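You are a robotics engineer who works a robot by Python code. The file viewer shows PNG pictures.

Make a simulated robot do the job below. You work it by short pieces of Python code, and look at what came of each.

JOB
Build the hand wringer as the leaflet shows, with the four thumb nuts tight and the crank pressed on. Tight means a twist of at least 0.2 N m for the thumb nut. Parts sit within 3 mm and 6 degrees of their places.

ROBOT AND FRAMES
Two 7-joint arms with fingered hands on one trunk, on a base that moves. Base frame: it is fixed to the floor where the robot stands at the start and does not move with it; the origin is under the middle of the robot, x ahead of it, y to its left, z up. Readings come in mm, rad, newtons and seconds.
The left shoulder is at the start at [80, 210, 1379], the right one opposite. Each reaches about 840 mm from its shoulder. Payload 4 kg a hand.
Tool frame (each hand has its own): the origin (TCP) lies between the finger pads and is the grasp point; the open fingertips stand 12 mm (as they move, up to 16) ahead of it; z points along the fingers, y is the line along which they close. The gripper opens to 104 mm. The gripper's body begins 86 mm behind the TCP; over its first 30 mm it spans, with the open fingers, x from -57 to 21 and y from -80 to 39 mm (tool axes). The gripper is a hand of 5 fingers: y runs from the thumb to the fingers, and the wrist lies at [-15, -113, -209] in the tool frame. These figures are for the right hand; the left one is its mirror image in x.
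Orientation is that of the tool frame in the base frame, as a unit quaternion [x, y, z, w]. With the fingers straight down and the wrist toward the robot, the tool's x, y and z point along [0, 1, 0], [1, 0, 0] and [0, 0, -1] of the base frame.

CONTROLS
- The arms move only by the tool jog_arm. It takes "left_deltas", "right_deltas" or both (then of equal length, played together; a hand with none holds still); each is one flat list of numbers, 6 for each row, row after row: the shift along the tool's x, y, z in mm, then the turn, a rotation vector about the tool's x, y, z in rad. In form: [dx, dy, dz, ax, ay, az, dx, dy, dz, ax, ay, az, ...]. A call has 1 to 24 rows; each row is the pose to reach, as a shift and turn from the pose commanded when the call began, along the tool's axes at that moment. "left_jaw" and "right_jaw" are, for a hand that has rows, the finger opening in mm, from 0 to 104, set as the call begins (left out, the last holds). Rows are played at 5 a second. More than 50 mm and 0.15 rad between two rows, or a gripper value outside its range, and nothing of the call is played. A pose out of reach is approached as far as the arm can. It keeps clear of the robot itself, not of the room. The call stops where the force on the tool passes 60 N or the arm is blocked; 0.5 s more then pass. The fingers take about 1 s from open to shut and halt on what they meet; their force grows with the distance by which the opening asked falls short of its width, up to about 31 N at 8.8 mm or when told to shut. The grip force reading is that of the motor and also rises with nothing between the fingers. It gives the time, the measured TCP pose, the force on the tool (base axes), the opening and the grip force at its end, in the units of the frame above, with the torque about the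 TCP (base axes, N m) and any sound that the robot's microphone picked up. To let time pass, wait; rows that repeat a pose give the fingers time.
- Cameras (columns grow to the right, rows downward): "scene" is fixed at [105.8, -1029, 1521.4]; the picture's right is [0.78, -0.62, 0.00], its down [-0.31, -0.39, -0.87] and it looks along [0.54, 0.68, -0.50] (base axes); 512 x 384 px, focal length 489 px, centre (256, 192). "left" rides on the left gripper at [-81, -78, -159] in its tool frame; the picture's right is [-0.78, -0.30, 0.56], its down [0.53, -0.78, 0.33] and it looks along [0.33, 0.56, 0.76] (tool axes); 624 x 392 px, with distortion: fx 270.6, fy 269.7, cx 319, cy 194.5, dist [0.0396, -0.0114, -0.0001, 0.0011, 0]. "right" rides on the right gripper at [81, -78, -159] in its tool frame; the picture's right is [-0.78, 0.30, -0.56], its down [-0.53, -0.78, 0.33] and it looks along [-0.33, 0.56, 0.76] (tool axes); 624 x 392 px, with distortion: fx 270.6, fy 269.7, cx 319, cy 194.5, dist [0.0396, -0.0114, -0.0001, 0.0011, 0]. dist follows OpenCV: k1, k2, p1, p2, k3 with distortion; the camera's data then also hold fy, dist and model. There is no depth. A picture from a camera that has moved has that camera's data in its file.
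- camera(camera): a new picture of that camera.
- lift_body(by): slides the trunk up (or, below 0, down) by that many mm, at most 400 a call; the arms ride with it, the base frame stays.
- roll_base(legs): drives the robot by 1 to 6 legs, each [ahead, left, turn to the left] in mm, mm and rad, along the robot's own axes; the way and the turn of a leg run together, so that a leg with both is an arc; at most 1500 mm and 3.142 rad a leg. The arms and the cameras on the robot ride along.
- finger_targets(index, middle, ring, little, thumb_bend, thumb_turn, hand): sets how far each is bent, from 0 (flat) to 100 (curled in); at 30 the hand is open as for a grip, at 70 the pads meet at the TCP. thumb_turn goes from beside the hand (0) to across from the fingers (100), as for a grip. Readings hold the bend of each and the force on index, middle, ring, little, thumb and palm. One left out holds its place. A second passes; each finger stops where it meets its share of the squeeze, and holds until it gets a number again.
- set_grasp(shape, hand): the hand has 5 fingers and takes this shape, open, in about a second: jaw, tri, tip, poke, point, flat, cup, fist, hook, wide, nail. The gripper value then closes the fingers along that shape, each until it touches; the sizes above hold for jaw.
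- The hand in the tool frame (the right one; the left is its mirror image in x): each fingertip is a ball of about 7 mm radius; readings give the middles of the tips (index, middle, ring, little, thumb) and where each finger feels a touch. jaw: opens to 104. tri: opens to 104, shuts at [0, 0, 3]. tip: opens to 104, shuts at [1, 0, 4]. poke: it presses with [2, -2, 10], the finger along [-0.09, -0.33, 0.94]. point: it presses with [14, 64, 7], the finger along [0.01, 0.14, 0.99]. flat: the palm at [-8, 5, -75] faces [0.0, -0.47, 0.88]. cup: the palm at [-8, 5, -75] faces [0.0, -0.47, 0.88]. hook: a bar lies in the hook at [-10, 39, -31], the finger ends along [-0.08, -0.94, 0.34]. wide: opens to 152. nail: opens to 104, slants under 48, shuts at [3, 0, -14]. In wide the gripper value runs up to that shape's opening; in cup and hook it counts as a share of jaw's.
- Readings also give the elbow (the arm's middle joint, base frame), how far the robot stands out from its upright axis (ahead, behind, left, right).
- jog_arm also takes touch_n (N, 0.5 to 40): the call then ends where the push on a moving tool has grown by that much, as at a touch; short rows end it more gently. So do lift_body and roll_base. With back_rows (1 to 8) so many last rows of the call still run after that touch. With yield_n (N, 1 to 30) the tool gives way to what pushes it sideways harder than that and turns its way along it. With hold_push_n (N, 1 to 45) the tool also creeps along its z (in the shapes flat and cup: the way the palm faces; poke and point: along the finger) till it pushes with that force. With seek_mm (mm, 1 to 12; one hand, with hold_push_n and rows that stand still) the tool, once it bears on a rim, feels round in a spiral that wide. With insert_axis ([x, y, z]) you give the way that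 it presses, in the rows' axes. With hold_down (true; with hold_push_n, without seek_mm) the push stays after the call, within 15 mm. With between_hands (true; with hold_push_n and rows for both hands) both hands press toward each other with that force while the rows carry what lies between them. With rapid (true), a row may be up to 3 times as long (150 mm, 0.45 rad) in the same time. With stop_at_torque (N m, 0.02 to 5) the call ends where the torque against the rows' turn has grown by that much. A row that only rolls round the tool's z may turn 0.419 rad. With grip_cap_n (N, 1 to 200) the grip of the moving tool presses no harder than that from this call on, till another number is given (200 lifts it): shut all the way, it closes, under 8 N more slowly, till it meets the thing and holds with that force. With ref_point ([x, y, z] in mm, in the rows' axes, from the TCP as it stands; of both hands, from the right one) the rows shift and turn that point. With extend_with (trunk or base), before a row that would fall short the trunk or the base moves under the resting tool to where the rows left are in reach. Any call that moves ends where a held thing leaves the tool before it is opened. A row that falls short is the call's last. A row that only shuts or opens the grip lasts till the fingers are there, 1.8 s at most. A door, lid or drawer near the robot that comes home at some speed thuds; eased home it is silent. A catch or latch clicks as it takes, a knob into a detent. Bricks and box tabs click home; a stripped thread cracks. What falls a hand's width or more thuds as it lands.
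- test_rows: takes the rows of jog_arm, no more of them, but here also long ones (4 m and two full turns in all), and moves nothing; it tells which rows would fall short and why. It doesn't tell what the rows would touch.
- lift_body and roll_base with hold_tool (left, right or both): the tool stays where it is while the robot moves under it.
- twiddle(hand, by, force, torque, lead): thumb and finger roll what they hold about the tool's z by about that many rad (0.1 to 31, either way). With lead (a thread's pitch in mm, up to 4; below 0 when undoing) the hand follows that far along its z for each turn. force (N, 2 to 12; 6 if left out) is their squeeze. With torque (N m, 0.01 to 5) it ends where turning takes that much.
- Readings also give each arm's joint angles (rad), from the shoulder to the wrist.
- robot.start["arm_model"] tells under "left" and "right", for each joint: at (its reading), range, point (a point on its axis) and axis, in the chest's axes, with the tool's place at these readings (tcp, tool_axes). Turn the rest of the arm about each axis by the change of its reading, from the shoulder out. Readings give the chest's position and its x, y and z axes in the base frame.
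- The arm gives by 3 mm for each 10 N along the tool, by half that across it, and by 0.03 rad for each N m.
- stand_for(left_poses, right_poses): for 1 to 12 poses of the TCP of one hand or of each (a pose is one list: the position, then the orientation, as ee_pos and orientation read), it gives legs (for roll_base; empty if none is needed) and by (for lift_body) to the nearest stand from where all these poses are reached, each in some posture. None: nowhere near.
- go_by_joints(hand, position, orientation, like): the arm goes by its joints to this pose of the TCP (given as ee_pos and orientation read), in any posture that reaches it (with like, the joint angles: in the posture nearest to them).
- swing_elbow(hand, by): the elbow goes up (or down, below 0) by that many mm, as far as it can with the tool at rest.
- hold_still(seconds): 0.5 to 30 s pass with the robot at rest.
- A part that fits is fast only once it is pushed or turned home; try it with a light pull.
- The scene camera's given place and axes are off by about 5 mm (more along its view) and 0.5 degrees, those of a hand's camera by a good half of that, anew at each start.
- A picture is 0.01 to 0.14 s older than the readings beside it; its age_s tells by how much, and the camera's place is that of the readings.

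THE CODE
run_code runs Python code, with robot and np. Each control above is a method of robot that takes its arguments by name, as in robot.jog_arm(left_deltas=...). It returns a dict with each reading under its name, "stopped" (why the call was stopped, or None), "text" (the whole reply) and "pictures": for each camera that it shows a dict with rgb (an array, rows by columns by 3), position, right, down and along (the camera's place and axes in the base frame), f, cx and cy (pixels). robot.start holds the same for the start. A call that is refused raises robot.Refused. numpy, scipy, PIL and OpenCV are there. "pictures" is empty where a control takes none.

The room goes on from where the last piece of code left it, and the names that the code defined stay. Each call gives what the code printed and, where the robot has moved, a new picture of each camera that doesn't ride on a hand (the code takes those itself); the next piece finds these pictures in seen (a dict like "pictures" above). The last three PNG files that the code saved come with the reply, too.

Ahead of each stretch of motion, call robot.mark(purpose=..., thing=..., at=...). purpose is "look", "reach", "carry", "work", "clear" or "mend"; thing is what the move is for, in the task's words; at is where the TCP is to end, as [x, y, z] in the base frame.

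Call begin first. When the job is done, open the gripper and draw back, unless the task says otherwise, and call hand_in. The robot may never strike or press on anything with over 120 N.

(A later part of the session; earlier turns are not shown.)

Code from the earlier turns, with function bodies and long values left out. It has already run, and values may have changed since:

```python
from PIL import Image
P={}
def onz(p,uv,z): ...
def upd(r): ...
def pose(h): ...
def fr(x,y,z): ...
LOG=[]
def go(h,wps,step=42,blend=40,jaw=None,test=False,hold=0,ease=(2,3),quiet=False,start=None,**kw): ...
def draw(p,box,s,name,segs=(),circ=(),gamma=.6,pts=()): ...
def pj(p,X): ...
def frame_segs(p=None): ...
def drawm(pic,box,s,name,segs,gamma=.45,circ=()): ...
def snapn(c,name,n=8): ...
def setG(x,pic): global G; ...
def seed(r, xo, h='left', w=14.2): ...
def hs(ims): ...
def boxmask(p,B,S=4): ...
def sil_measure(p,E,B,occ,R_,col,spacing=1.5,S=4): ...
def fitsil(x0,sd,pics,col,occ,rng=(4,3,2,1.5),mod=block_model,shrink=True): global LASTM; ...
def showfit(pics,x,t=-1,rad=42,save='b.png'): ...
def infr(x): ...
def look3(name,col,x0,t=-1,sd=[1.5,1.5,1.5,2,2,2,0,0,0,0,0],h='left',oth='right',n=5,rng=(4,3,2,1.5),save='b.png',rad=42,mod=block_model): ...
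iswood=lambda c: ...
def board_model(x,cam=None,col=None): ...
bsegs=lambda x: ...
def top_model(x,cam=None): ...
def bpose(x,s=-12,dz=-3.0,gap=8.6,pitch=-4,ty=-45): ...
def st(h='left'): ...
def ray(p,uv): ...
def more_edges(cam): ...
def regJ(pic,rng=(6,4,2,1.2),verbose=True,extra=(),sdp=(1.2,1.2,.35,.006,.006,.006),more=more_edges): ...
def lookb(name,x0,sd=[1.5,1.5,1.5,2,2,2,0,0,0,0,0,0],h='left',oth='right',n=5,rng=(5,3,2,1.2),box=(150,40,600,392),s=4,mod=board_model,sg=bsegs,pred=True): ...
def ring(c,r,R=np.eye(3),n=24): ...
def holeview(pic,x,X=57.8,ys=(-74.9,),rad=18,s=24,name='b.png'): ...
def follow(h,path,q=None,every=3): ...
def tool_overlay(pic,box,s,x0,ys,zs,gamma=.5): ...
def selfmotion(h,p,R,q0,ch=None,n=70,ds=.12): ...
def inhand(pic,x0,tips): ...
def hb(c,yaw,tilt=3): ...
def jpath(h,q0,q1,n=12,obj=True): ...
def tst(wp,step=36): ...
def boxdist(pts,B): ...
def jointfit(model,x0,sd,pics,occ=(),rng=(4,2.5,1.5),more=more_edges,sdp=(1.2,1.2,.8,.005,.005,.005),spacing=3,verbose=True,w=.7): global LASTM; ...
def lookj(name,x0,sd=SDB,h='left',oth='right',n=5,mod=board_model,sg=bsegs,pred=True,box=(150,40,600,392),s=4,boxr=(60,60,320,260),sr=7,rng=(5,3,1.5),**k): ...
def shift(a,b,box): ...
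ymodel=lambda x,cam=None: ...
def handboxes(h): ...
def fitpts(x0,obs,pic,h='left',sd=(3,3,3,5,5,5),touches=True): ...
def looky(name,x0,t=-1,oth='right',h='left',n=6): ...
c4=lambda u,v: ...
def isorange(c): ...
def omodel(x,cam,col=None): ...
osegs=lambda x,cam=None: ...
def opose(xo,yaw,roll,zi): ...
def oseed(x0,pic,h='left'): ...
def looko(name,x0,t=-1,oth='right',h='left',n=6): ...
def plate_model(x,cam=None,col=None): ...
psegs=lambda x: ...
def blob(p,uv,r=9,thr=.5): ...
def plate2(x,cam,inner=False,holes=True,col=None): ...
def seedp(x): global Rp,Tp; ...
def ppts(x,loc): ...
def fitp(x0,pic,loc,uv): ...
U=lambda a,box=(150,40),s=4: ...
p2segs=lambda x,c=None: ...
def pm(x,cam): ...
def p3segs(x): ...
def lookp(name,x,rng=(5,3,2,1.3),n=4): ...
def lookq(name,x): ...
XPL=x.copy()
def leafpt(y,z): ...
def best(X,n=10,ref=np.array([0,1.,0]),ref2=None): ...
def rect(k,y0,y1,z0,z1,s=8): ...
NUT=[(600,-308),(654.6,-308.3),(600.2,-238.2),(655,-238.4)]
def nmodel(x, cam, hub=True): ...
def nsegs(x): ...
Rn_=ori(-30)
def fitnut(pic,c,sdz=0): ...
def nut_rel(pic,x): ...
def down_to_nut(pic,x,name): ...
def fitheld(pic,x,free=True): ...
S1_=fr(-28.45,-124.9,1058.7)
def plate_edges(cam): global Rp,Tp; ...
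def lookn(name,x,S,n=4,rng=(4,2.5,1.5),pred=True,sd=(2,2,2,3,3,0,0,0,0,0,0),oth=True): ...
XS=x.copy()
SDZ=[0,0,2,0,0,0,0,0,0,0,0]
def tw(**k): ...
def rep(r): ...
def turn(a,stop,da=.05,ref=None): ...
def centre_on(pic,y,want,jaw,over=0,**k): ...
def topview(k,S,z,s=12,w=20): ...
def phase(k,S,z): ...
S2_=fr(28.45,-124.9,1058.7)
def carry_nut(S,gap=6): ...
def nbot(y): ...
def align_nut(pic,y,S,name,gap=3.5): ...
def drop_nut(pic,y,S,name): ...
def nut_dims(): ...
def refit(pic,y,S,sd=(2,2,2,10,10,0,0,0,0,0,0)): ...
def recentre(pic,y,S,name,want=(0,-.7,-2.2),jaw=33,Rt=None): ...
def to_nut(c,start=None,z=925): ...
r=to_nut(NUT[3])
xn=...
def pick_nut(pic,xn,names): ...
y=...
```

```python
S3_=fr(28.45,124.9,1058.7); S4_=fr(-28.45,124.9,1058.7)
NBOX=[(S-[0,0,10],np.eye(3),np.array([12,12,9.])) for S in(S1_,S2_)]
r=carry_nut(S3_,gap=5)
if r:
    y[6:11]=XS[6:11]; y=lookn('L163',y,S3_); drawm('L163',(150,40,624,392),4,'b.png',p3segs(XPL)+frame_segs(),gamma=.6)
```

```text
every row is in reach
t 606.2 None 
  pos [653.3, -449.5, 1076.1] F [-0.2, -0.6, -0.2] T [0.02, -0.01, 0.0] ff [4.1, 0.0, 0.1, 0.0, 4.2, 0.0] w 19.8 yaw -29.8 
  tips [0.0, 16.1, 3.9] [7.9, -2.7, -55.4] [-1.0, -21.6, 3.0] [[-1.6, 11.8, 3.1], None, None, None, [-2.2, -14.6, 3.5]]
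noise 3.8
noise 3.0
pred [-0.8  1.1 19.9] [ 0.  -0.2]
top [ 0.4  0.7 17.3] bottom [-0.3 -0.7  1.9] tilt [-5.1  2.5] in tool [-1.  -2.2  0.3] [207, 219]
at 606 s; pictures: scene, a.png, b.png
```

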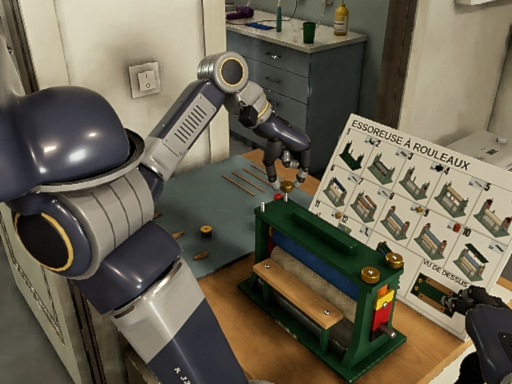

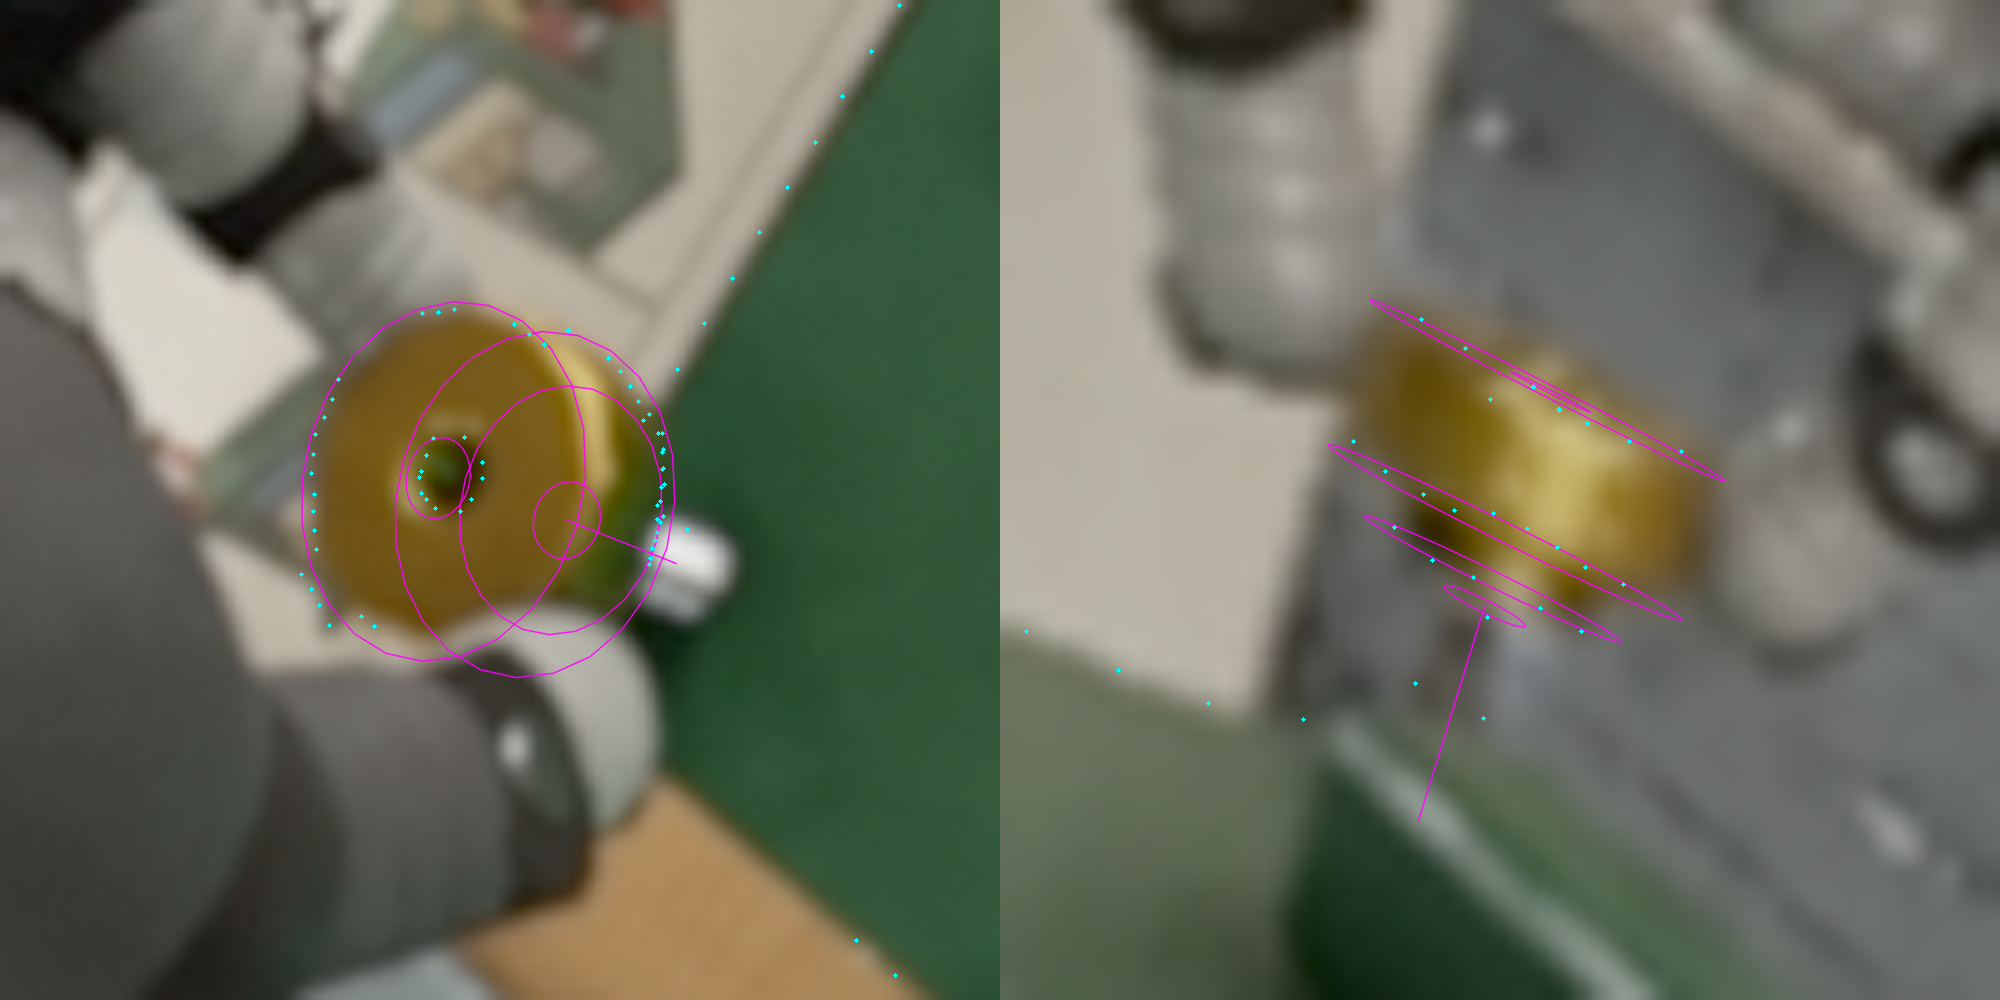

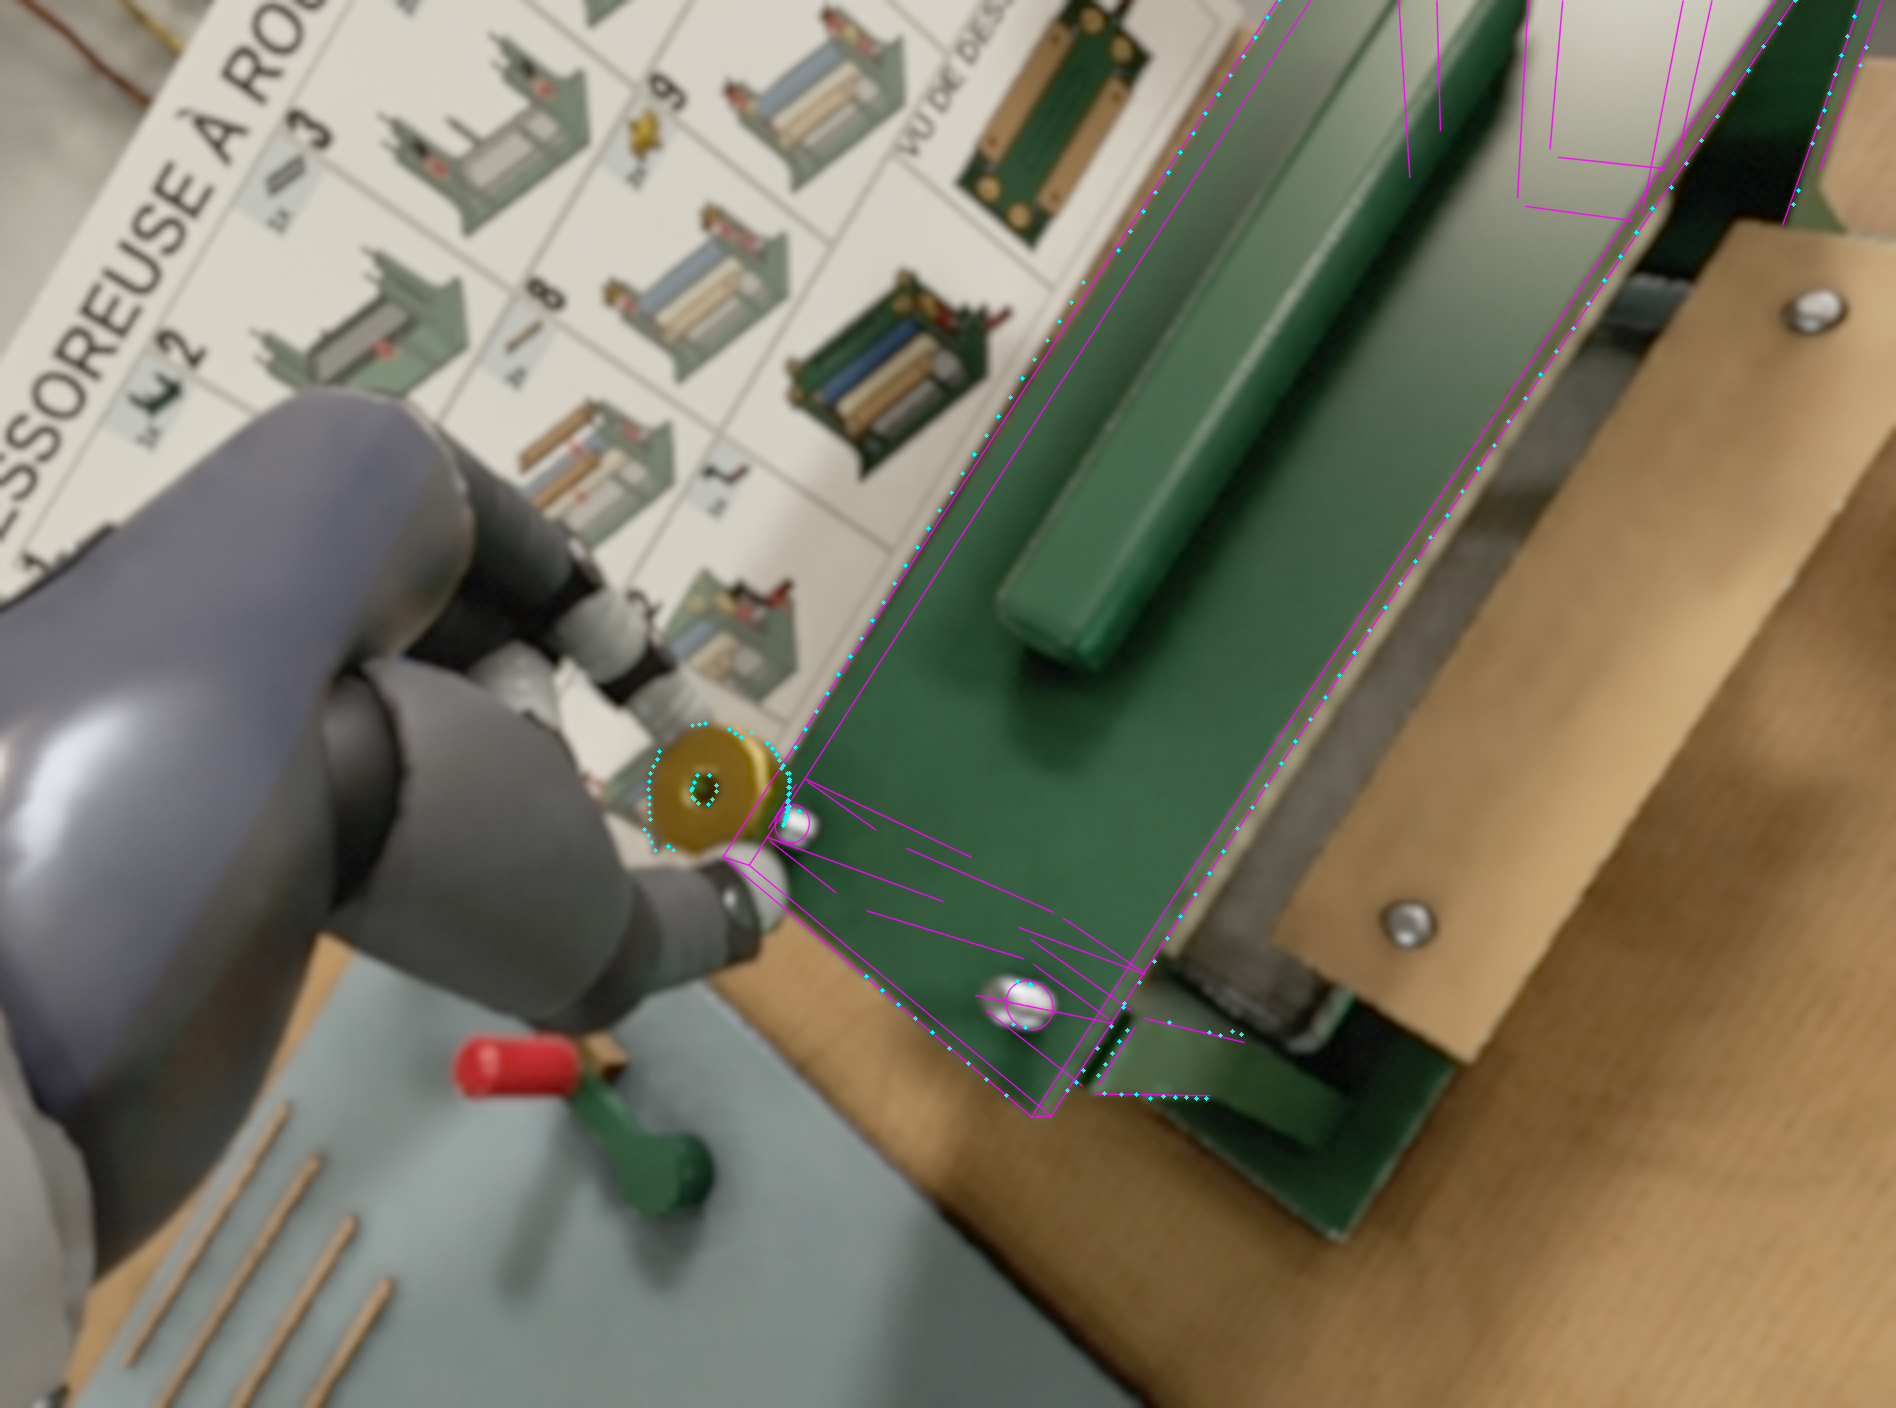

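```python
ND=[10.5,12.7,2.9,15.5,8]
def holec(pic,y,r=7):
    p=P[pic]; u=pj(p,y[:3]); im=p['rgb'].astype(float).sum(2); u0,v0=u.round().astype(int); w=im[v0-r:v0+r+1,u0-r:u0+r+1]; bg=np.median(np.r_[w[0],w[-1],w[:,0],w[:,-1]]); m=np.clip((bg-w)/(bg-w.min())-.35,0,.3); yy,xx=np.mgrid[-r:r+1,-r:r+1]
    return np.array([u0+(m*xx).sum()/m.sum(),v0+(m*yy).sum()/m.sum()])
y0=y.copy(); y0[3:6]=0; y0[:3]=onz(P['L163'],holec('L163',y),y[2]); print((y0[:3]-S3_).round(1))
y2=refit('L163',y0,S3_,sd=(1,1,1,2.5,2.5,0,0,0,0,0,0))
```

```text
[-0.9 -0.4 17.3]
fit [649.37, -449.24, 1076.18, -2.34, -1.14, 0.0, 10.5, 12.7, 2.9, 15.5, 8.0] sd [0.21, 0.13, 0.23, 0.97, 1.09] {'L163': 76, 'L163r': 31}
top [-0.2 -0.1 17.5] bottom [ 0.1 -0.7  2. ] tilt [-2.3 -1.1] in tool [-1.9 -2.4  0.1]
at 606 s; pictures: a.png
```

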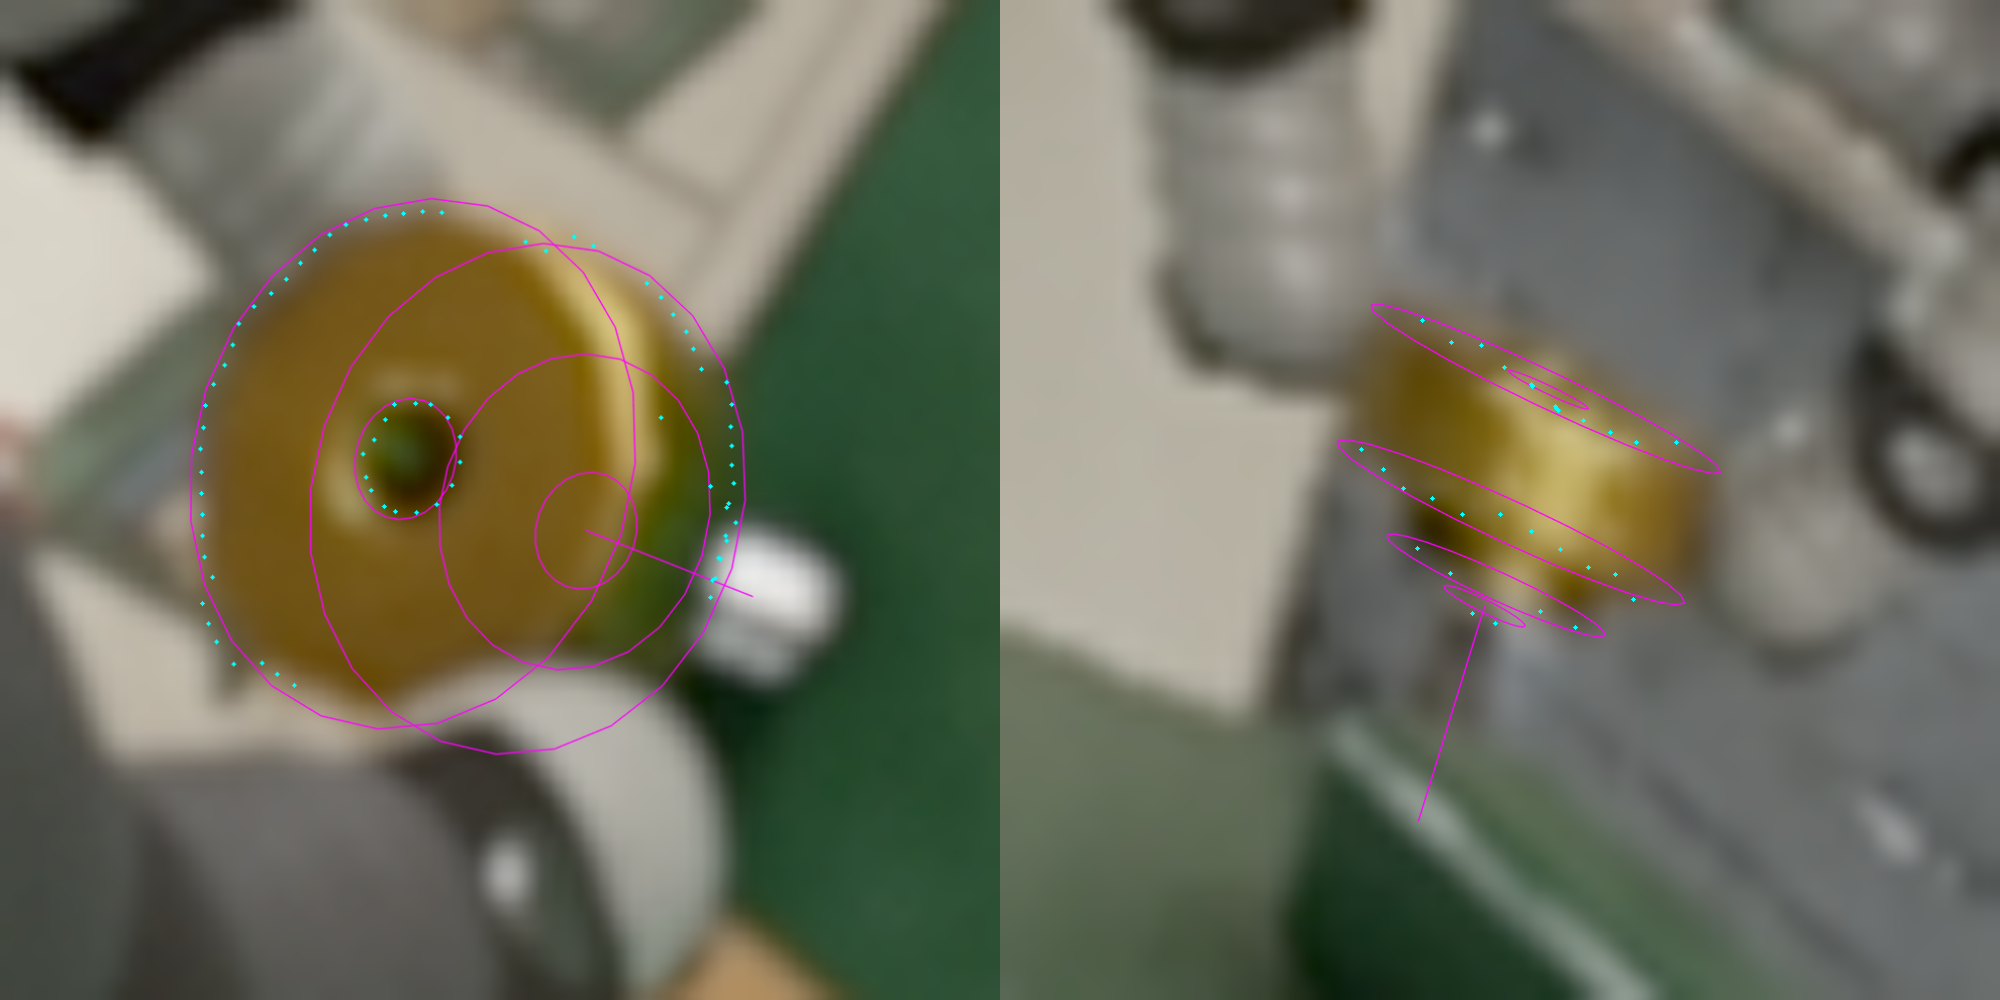

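```python
import inspect
print(pose('left'))
print(y2, S3_, S4_, S2_)
```

```text
(array([ 653.3, -449.5, 1076.1]), array([[ 0.49760815,  0.86739763, -0.00273411],
       [ 0.86740163, -0.49760815,  0.00072856],
       [-0.00072856, -0.00273411, -0.999996  ]]))
[ 649.36706312 -449.23615451 1076.17900635   -2.33882772   -1.13645532
    0.           10.5          12.7           2.9          15.5
    8.        ] [ 649.5821809 -449.1761975 1058.7      ] [ 592.68302194 -448.86682756 1058.7       ] [ 648.22399792 -698.9725052  1058.7       ]
at 606 s; pictures: none, as the robot has not moved
```

```python
robot.mark(purpose='carry',thing='thumb nut',at=[653,-449,1058])
y=drop_nut('L163',y2,S3_,'L164')
print(pose('left')[0])
```

```text
t 607.5 stopped in row 4 (left hand): the force on the tool changed by as much as was asked; the commanded pose now lies on the row's line, as far along as the tool got 
  pos [654.0, -449.9, 1075.2] F [-0.5, 0.4, 0.9] T [0.02, 0.0, -0.01] ff [5.2, 0.0, 0.1, 0.0, 5.0, 0.1] w 20.7 yaw -29.8 
  tips [0.0, 16.1, 3.9] [8.3, -3.2, -57.1] [-0.5, -19.5, 3.0] [[-1.5, 11.3, 3.2], None, None, None, [-2.0, -14.4, 3.0]]
pred [ 2.   0.4 15.8] [-2.3 -1. ]
top [ 1.  -0.3 15.7] bottom [ 0.8 -1.1  0.2] tilt [-3.   0.8] in tool [-2.2 -2.3 -1.1] [195, 217]
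[ 654.  -449.9 1075.2]
at 607 s; pictures: scene, a.png
```

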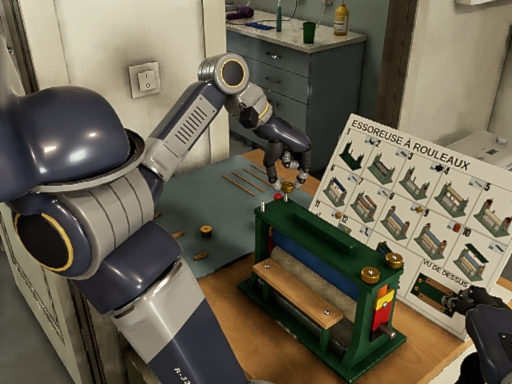

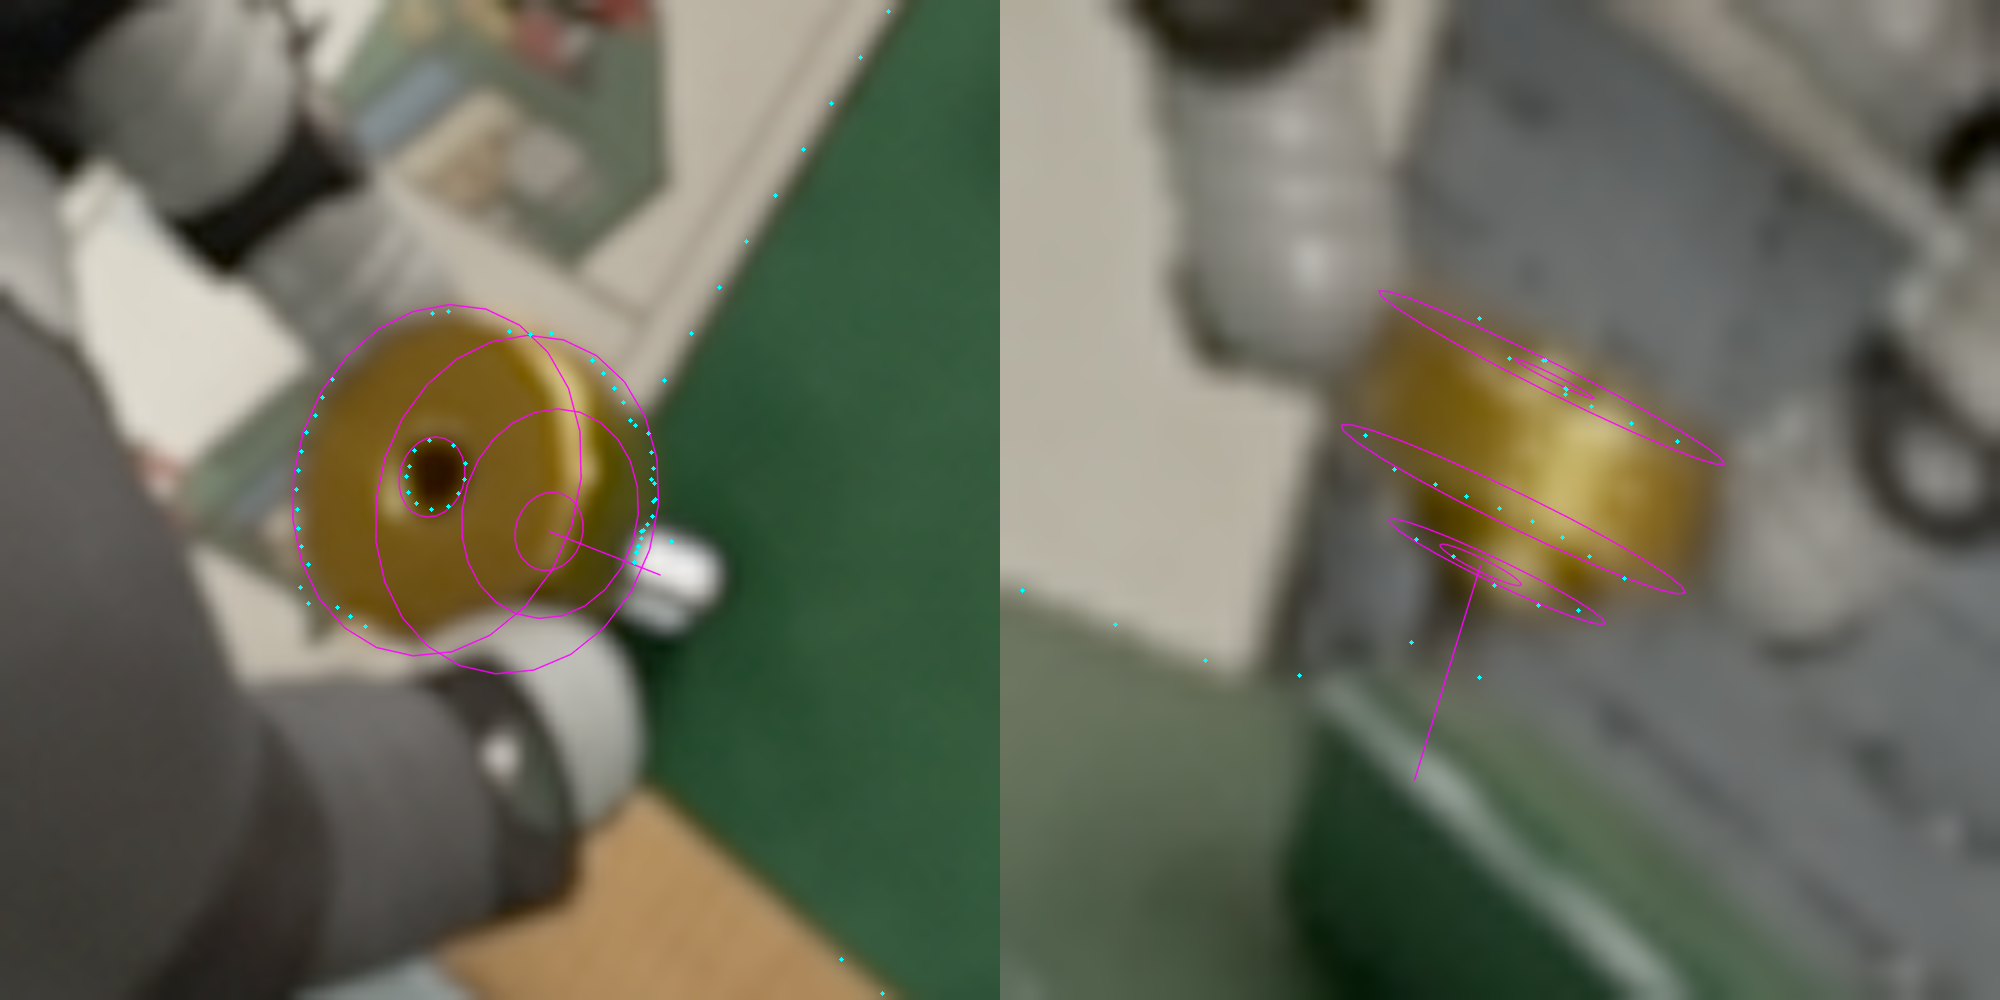

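```python
y3=refit('L164',y,S3_)
ims=[]
for k in ['L161','L162','L163','L164']:
    if k not in P: continue
    u=pj(P[k],S3_-[0,0,8]).round().astype(int); w=25
    ims.append(draw(P[k],(u[0]-w,u[1]-w,u[0]+w,u[1]+w),10,None,segs=[[S3_,S3_-[0,0,18.4]],ring(S3_,3,np.eye(3)),ring(S3_-[0,0,18.4],3,np.eye(3))],gamma=.6))
Image.fromarray(np.hstack([np.array(i) for i in ims])).save('b.png')
print([k for k in P if k.startswith('L15') or k.startswith('L16')])
```

```text
fit [650.68, -449.51, 1074.39, -2.62, 1.6, 0.03, 10.5, 12.7, 2.9, 15.5, 8.0] sd [0.21, 0.14, 0.23, 1.12, 1.25] {'L164': 69, 'L164r': 30}
top [ 1.1 -0.3 15.7] bottom [ 0.7 -1.   0.2] tilt [-2.6  1.6] in tool [-2.2 -2.3 -1.1]
['L15', 'L16', 'L150', 'L151', 'L152', 'L152r', 'L153', 'L153r', 'L154', 'L154r', 'L155', 'L155r', 'L156', 'L156r', 'L157', 'L157r', 'L158', 'L158r', 'L159', 'L159r', 'L160', 'L161', 'L162', 'L163', 'L163r', 'L164', 'L164r']
at 607 s; pictures: a.png, b.png
```

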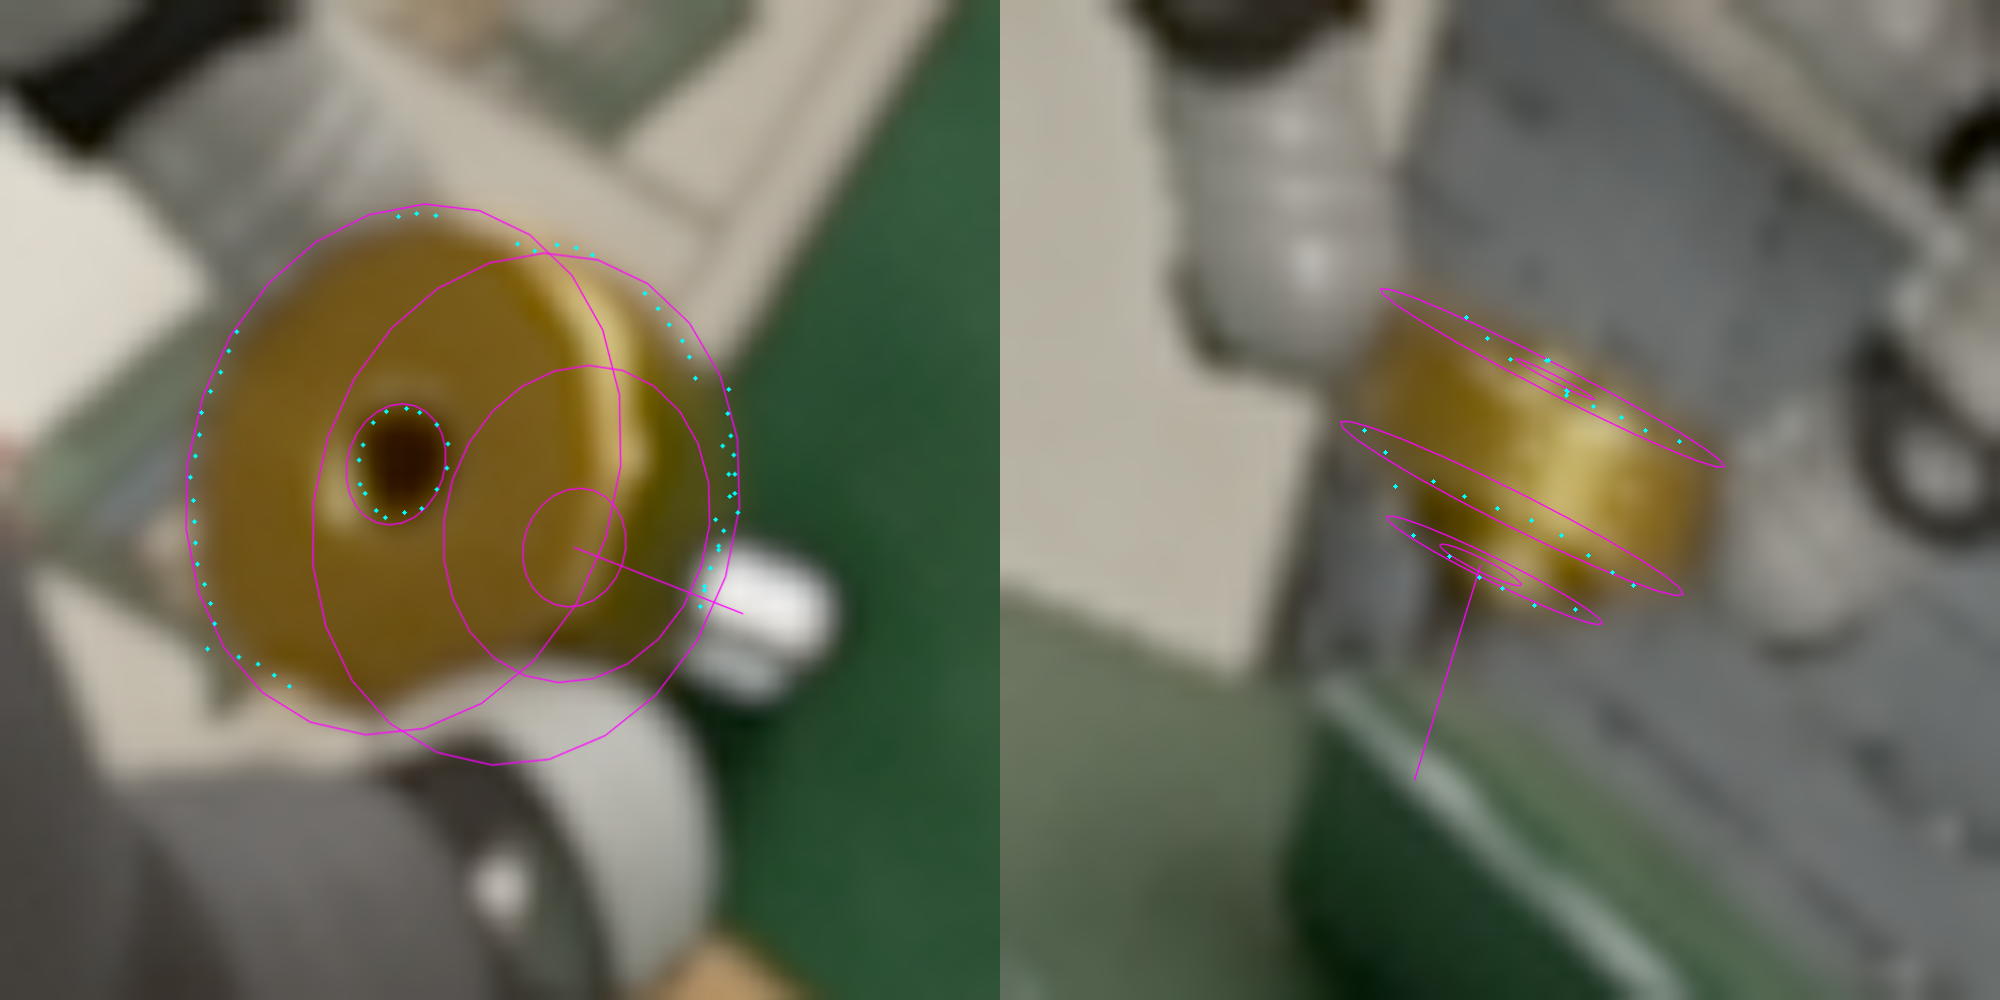

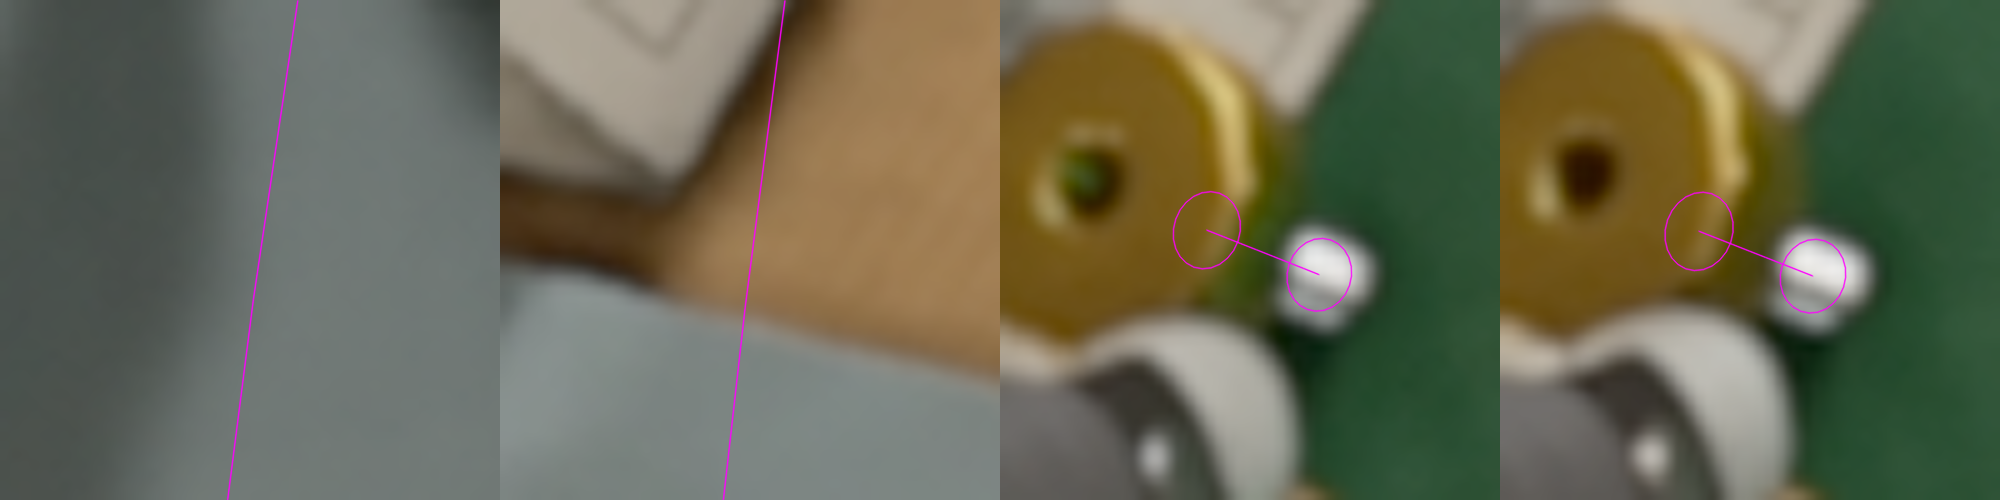

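```python
p=P['L164']; b=S3_-[0,0,18.4]; u=pj(p,b); print(u)
for d in ([1,0,0],[0,1,0],[0,0,1]): print(d,(pj(p,b+d)-u).round(2), (pj(P['L164r'],S3_+d)-pj(P['L164r'],S3_)).round(2))
ims=[]
for k in ['L164','L164r','L163r']:
    u=pj(P[k],S3_-[0,0,12 if k=='L164' else 6]).round().astype(int); w=16
    ims.append(draw(P[k],(u[0]-w,u[1]-w,u[0]+w,u[1]+w),20,None,segs=[[S3_,S3_-[0,0,18.4]],ring(S3_,3.9,np.eye(3)),ring(S3_-[0,0,18.4],3.9,np.eye(3))],gamma=.7))
Image.fromarray(np.hstack([np.array(i) for i in ims])).save('b.png')
for l in LOG[-3:]: print(l[:600]); print('--')
```

```text
[347.77794021 246.10200751]
[1, 0, 0] [-0.88 -0.65] [0.61 0.24]
[0, 1, 0] [-0.65  1.04] [-0.29 -0.25]
[0, 0, 1] [-0.58 -0.23] [ 0.19 -0.61]
clock: 601.3
left_ee_pos: [656.7, -239.0, 883.0]
left_orientation: [0.868, 0.497, 0.0, 0.0]
left_ft_force: [-0.3, 0.5, 0.5]
left_wrist_torque: [0.01, 0.01, -0.01]
left_grip_width: 35.4
left_gripper_force: 0.0
left_shape: tip
left_bend: [54.0, 93.0, 95.0, 96.0, 56.0, 100.0]
left_finger forces: [0.0, 0.1, 0.0, 0.0, 0.0, 0.0]
left_fingertips: [[0.2, 26.2, 3.9], [7.5, -4.3, -48.4], [24.8, -6.6, -56.0], [36.9, -7.8, -62.4], [-0.3, -27.1, 3.2]]
left_joint angles: [-0.845, 0.632, 1.356, 1.635, -0.047, -1.452, -1.1]
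left_elbow: [326.8, -336.1, 1024.4]
right_ee_pos: [560.3, -853.8, 1052.2]
right_orient
--
clock: 606.2
left_ee_pos: [653.3, -449.5, 1076.1]
left_orientation: [0.865, 0.501, -0.001, -0.001]
left_ft_force: [-0.2, -0.6, -0.2]
left_wrist_torque: [0.02, -0.01, 0.0]
left_grip_width: 19.8
left_gripper_force: 4.5
left_shape: tip
left_bend: [63.0, 99.0, 100.0, 100.0, 61.0, 100.0]
left_finger forces: [4.1, 0.0, 0.1, 0.0, 4.2, 0.0]
left_fingertips: [[0.0, 16.1, 3.9], [7.9, -2.7, -55.4], [24.6, -6.1, -63.3], [35.9, -7.3, -68.4], [-1.0, -21.6, 3.0]]
left_touch: [[-1.6, 11.8, 3.1], -, -, -, [-2.2, -14.6, 3.5]]
left_joint angles: [-1.094, 1.023, 0.876, 1.641, -0.562, -1.644, -0.517]
left_elbow: [
--
clock: 607.5
left_ee_pos: [654.0, -449.9, 1075.2]
left_orientation: [0.865, 0.501, -0.001, -0.001]
left_ft_force: [-0.5, 0.4, 0.9]
left_wrist_torque: [0.02, 0.0, -0.01]
left_grip_width: 20.7
left_gripper_force: 5.7
left_shape: tip
left_bend: [62.0, 100.0, 100.0, 100.0, 60.0, 100.0]
left_finger forces: [5.2, 0.0, 0.1, 0.0, 5.0, 0.1]
left_fingertips: [[0.0, 16.1, 3.9], [8.3, -3.2, -57.1], [24.9, -4.0, -64.3], [37.1, -5.8, -70.2], [-0.5, -19.5, 3.0]]
left_touch: [[-1.5, 11.3, 3.2], -, -, -, [-2.0, -14.4, 3.0]]
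left_joint angles: [-1.093, 1.016, 0.878, 1.637, -0.555, -1.639, -0.515]
left_elbow: [3
--
at 607 s; pictures: b.png
```

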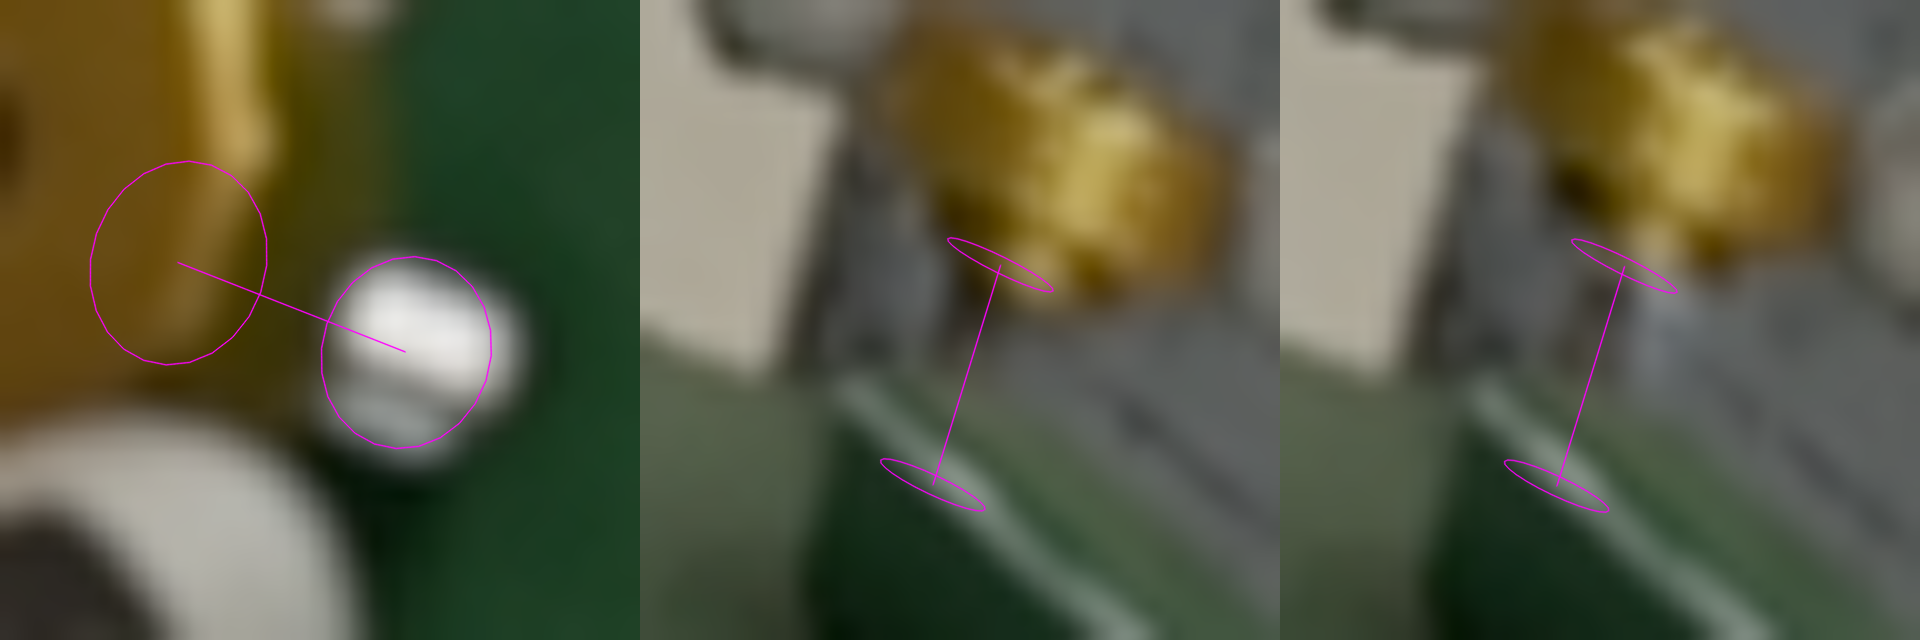

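```python
setG(y3,'L164'); T,R=pose('left'); b=nbot(y3)*.7+y3[:3]*.3-[0,0,15.5*.3]; d=S3_-b; print(d)
d[:2]=[-.9,.9]
r=go('left',[(T+[d[0],d[1],.9],R,.2),(T+[d[0],d[1],-1.5],R,.2),(T+[d[0],d[1],-17.5],R)],step=2.0,ease=(2,1),quiet=True,touch_n=2.6); rep(r)
y=lookn('L165',y3,S3_)
```

```text
[-0.79146734  0.82921968 -0.20532393]
t 609.1 stopped in row 6 (left hand): the force on the tool changed by as much as was asked; the commanded pose now lies on the row's line, as far along as the tool got 
  pos [653.9, -447.2, 1072.3] F [-0.5, -1.7, -0.3] T [0.02, 0.01, 0.03] ff [4.4, 0.1, 0.1, 0.1, 4.5, 0.0] w 19.9 yaw -29.8 
  tips [0.0, 16.1, 3.9] [9.3, -2.5, -56.5] [-0.5, -19.5, 3.0] [[-0.4, 11.0, 4.1], None, None, None, [-1.0, -14.8, 3.6]]
pred [-0.7 -1.7 16.1] [-2.6  1.6]
top [ 0.3  0.9 15.2] bottom [-0.4 -0.5 -0.2] tilt [-5.2  2.6] in tool [-1.8 -2.3 -0.2] [210, 220]
at 609 s; pictures: scene, a.png
```

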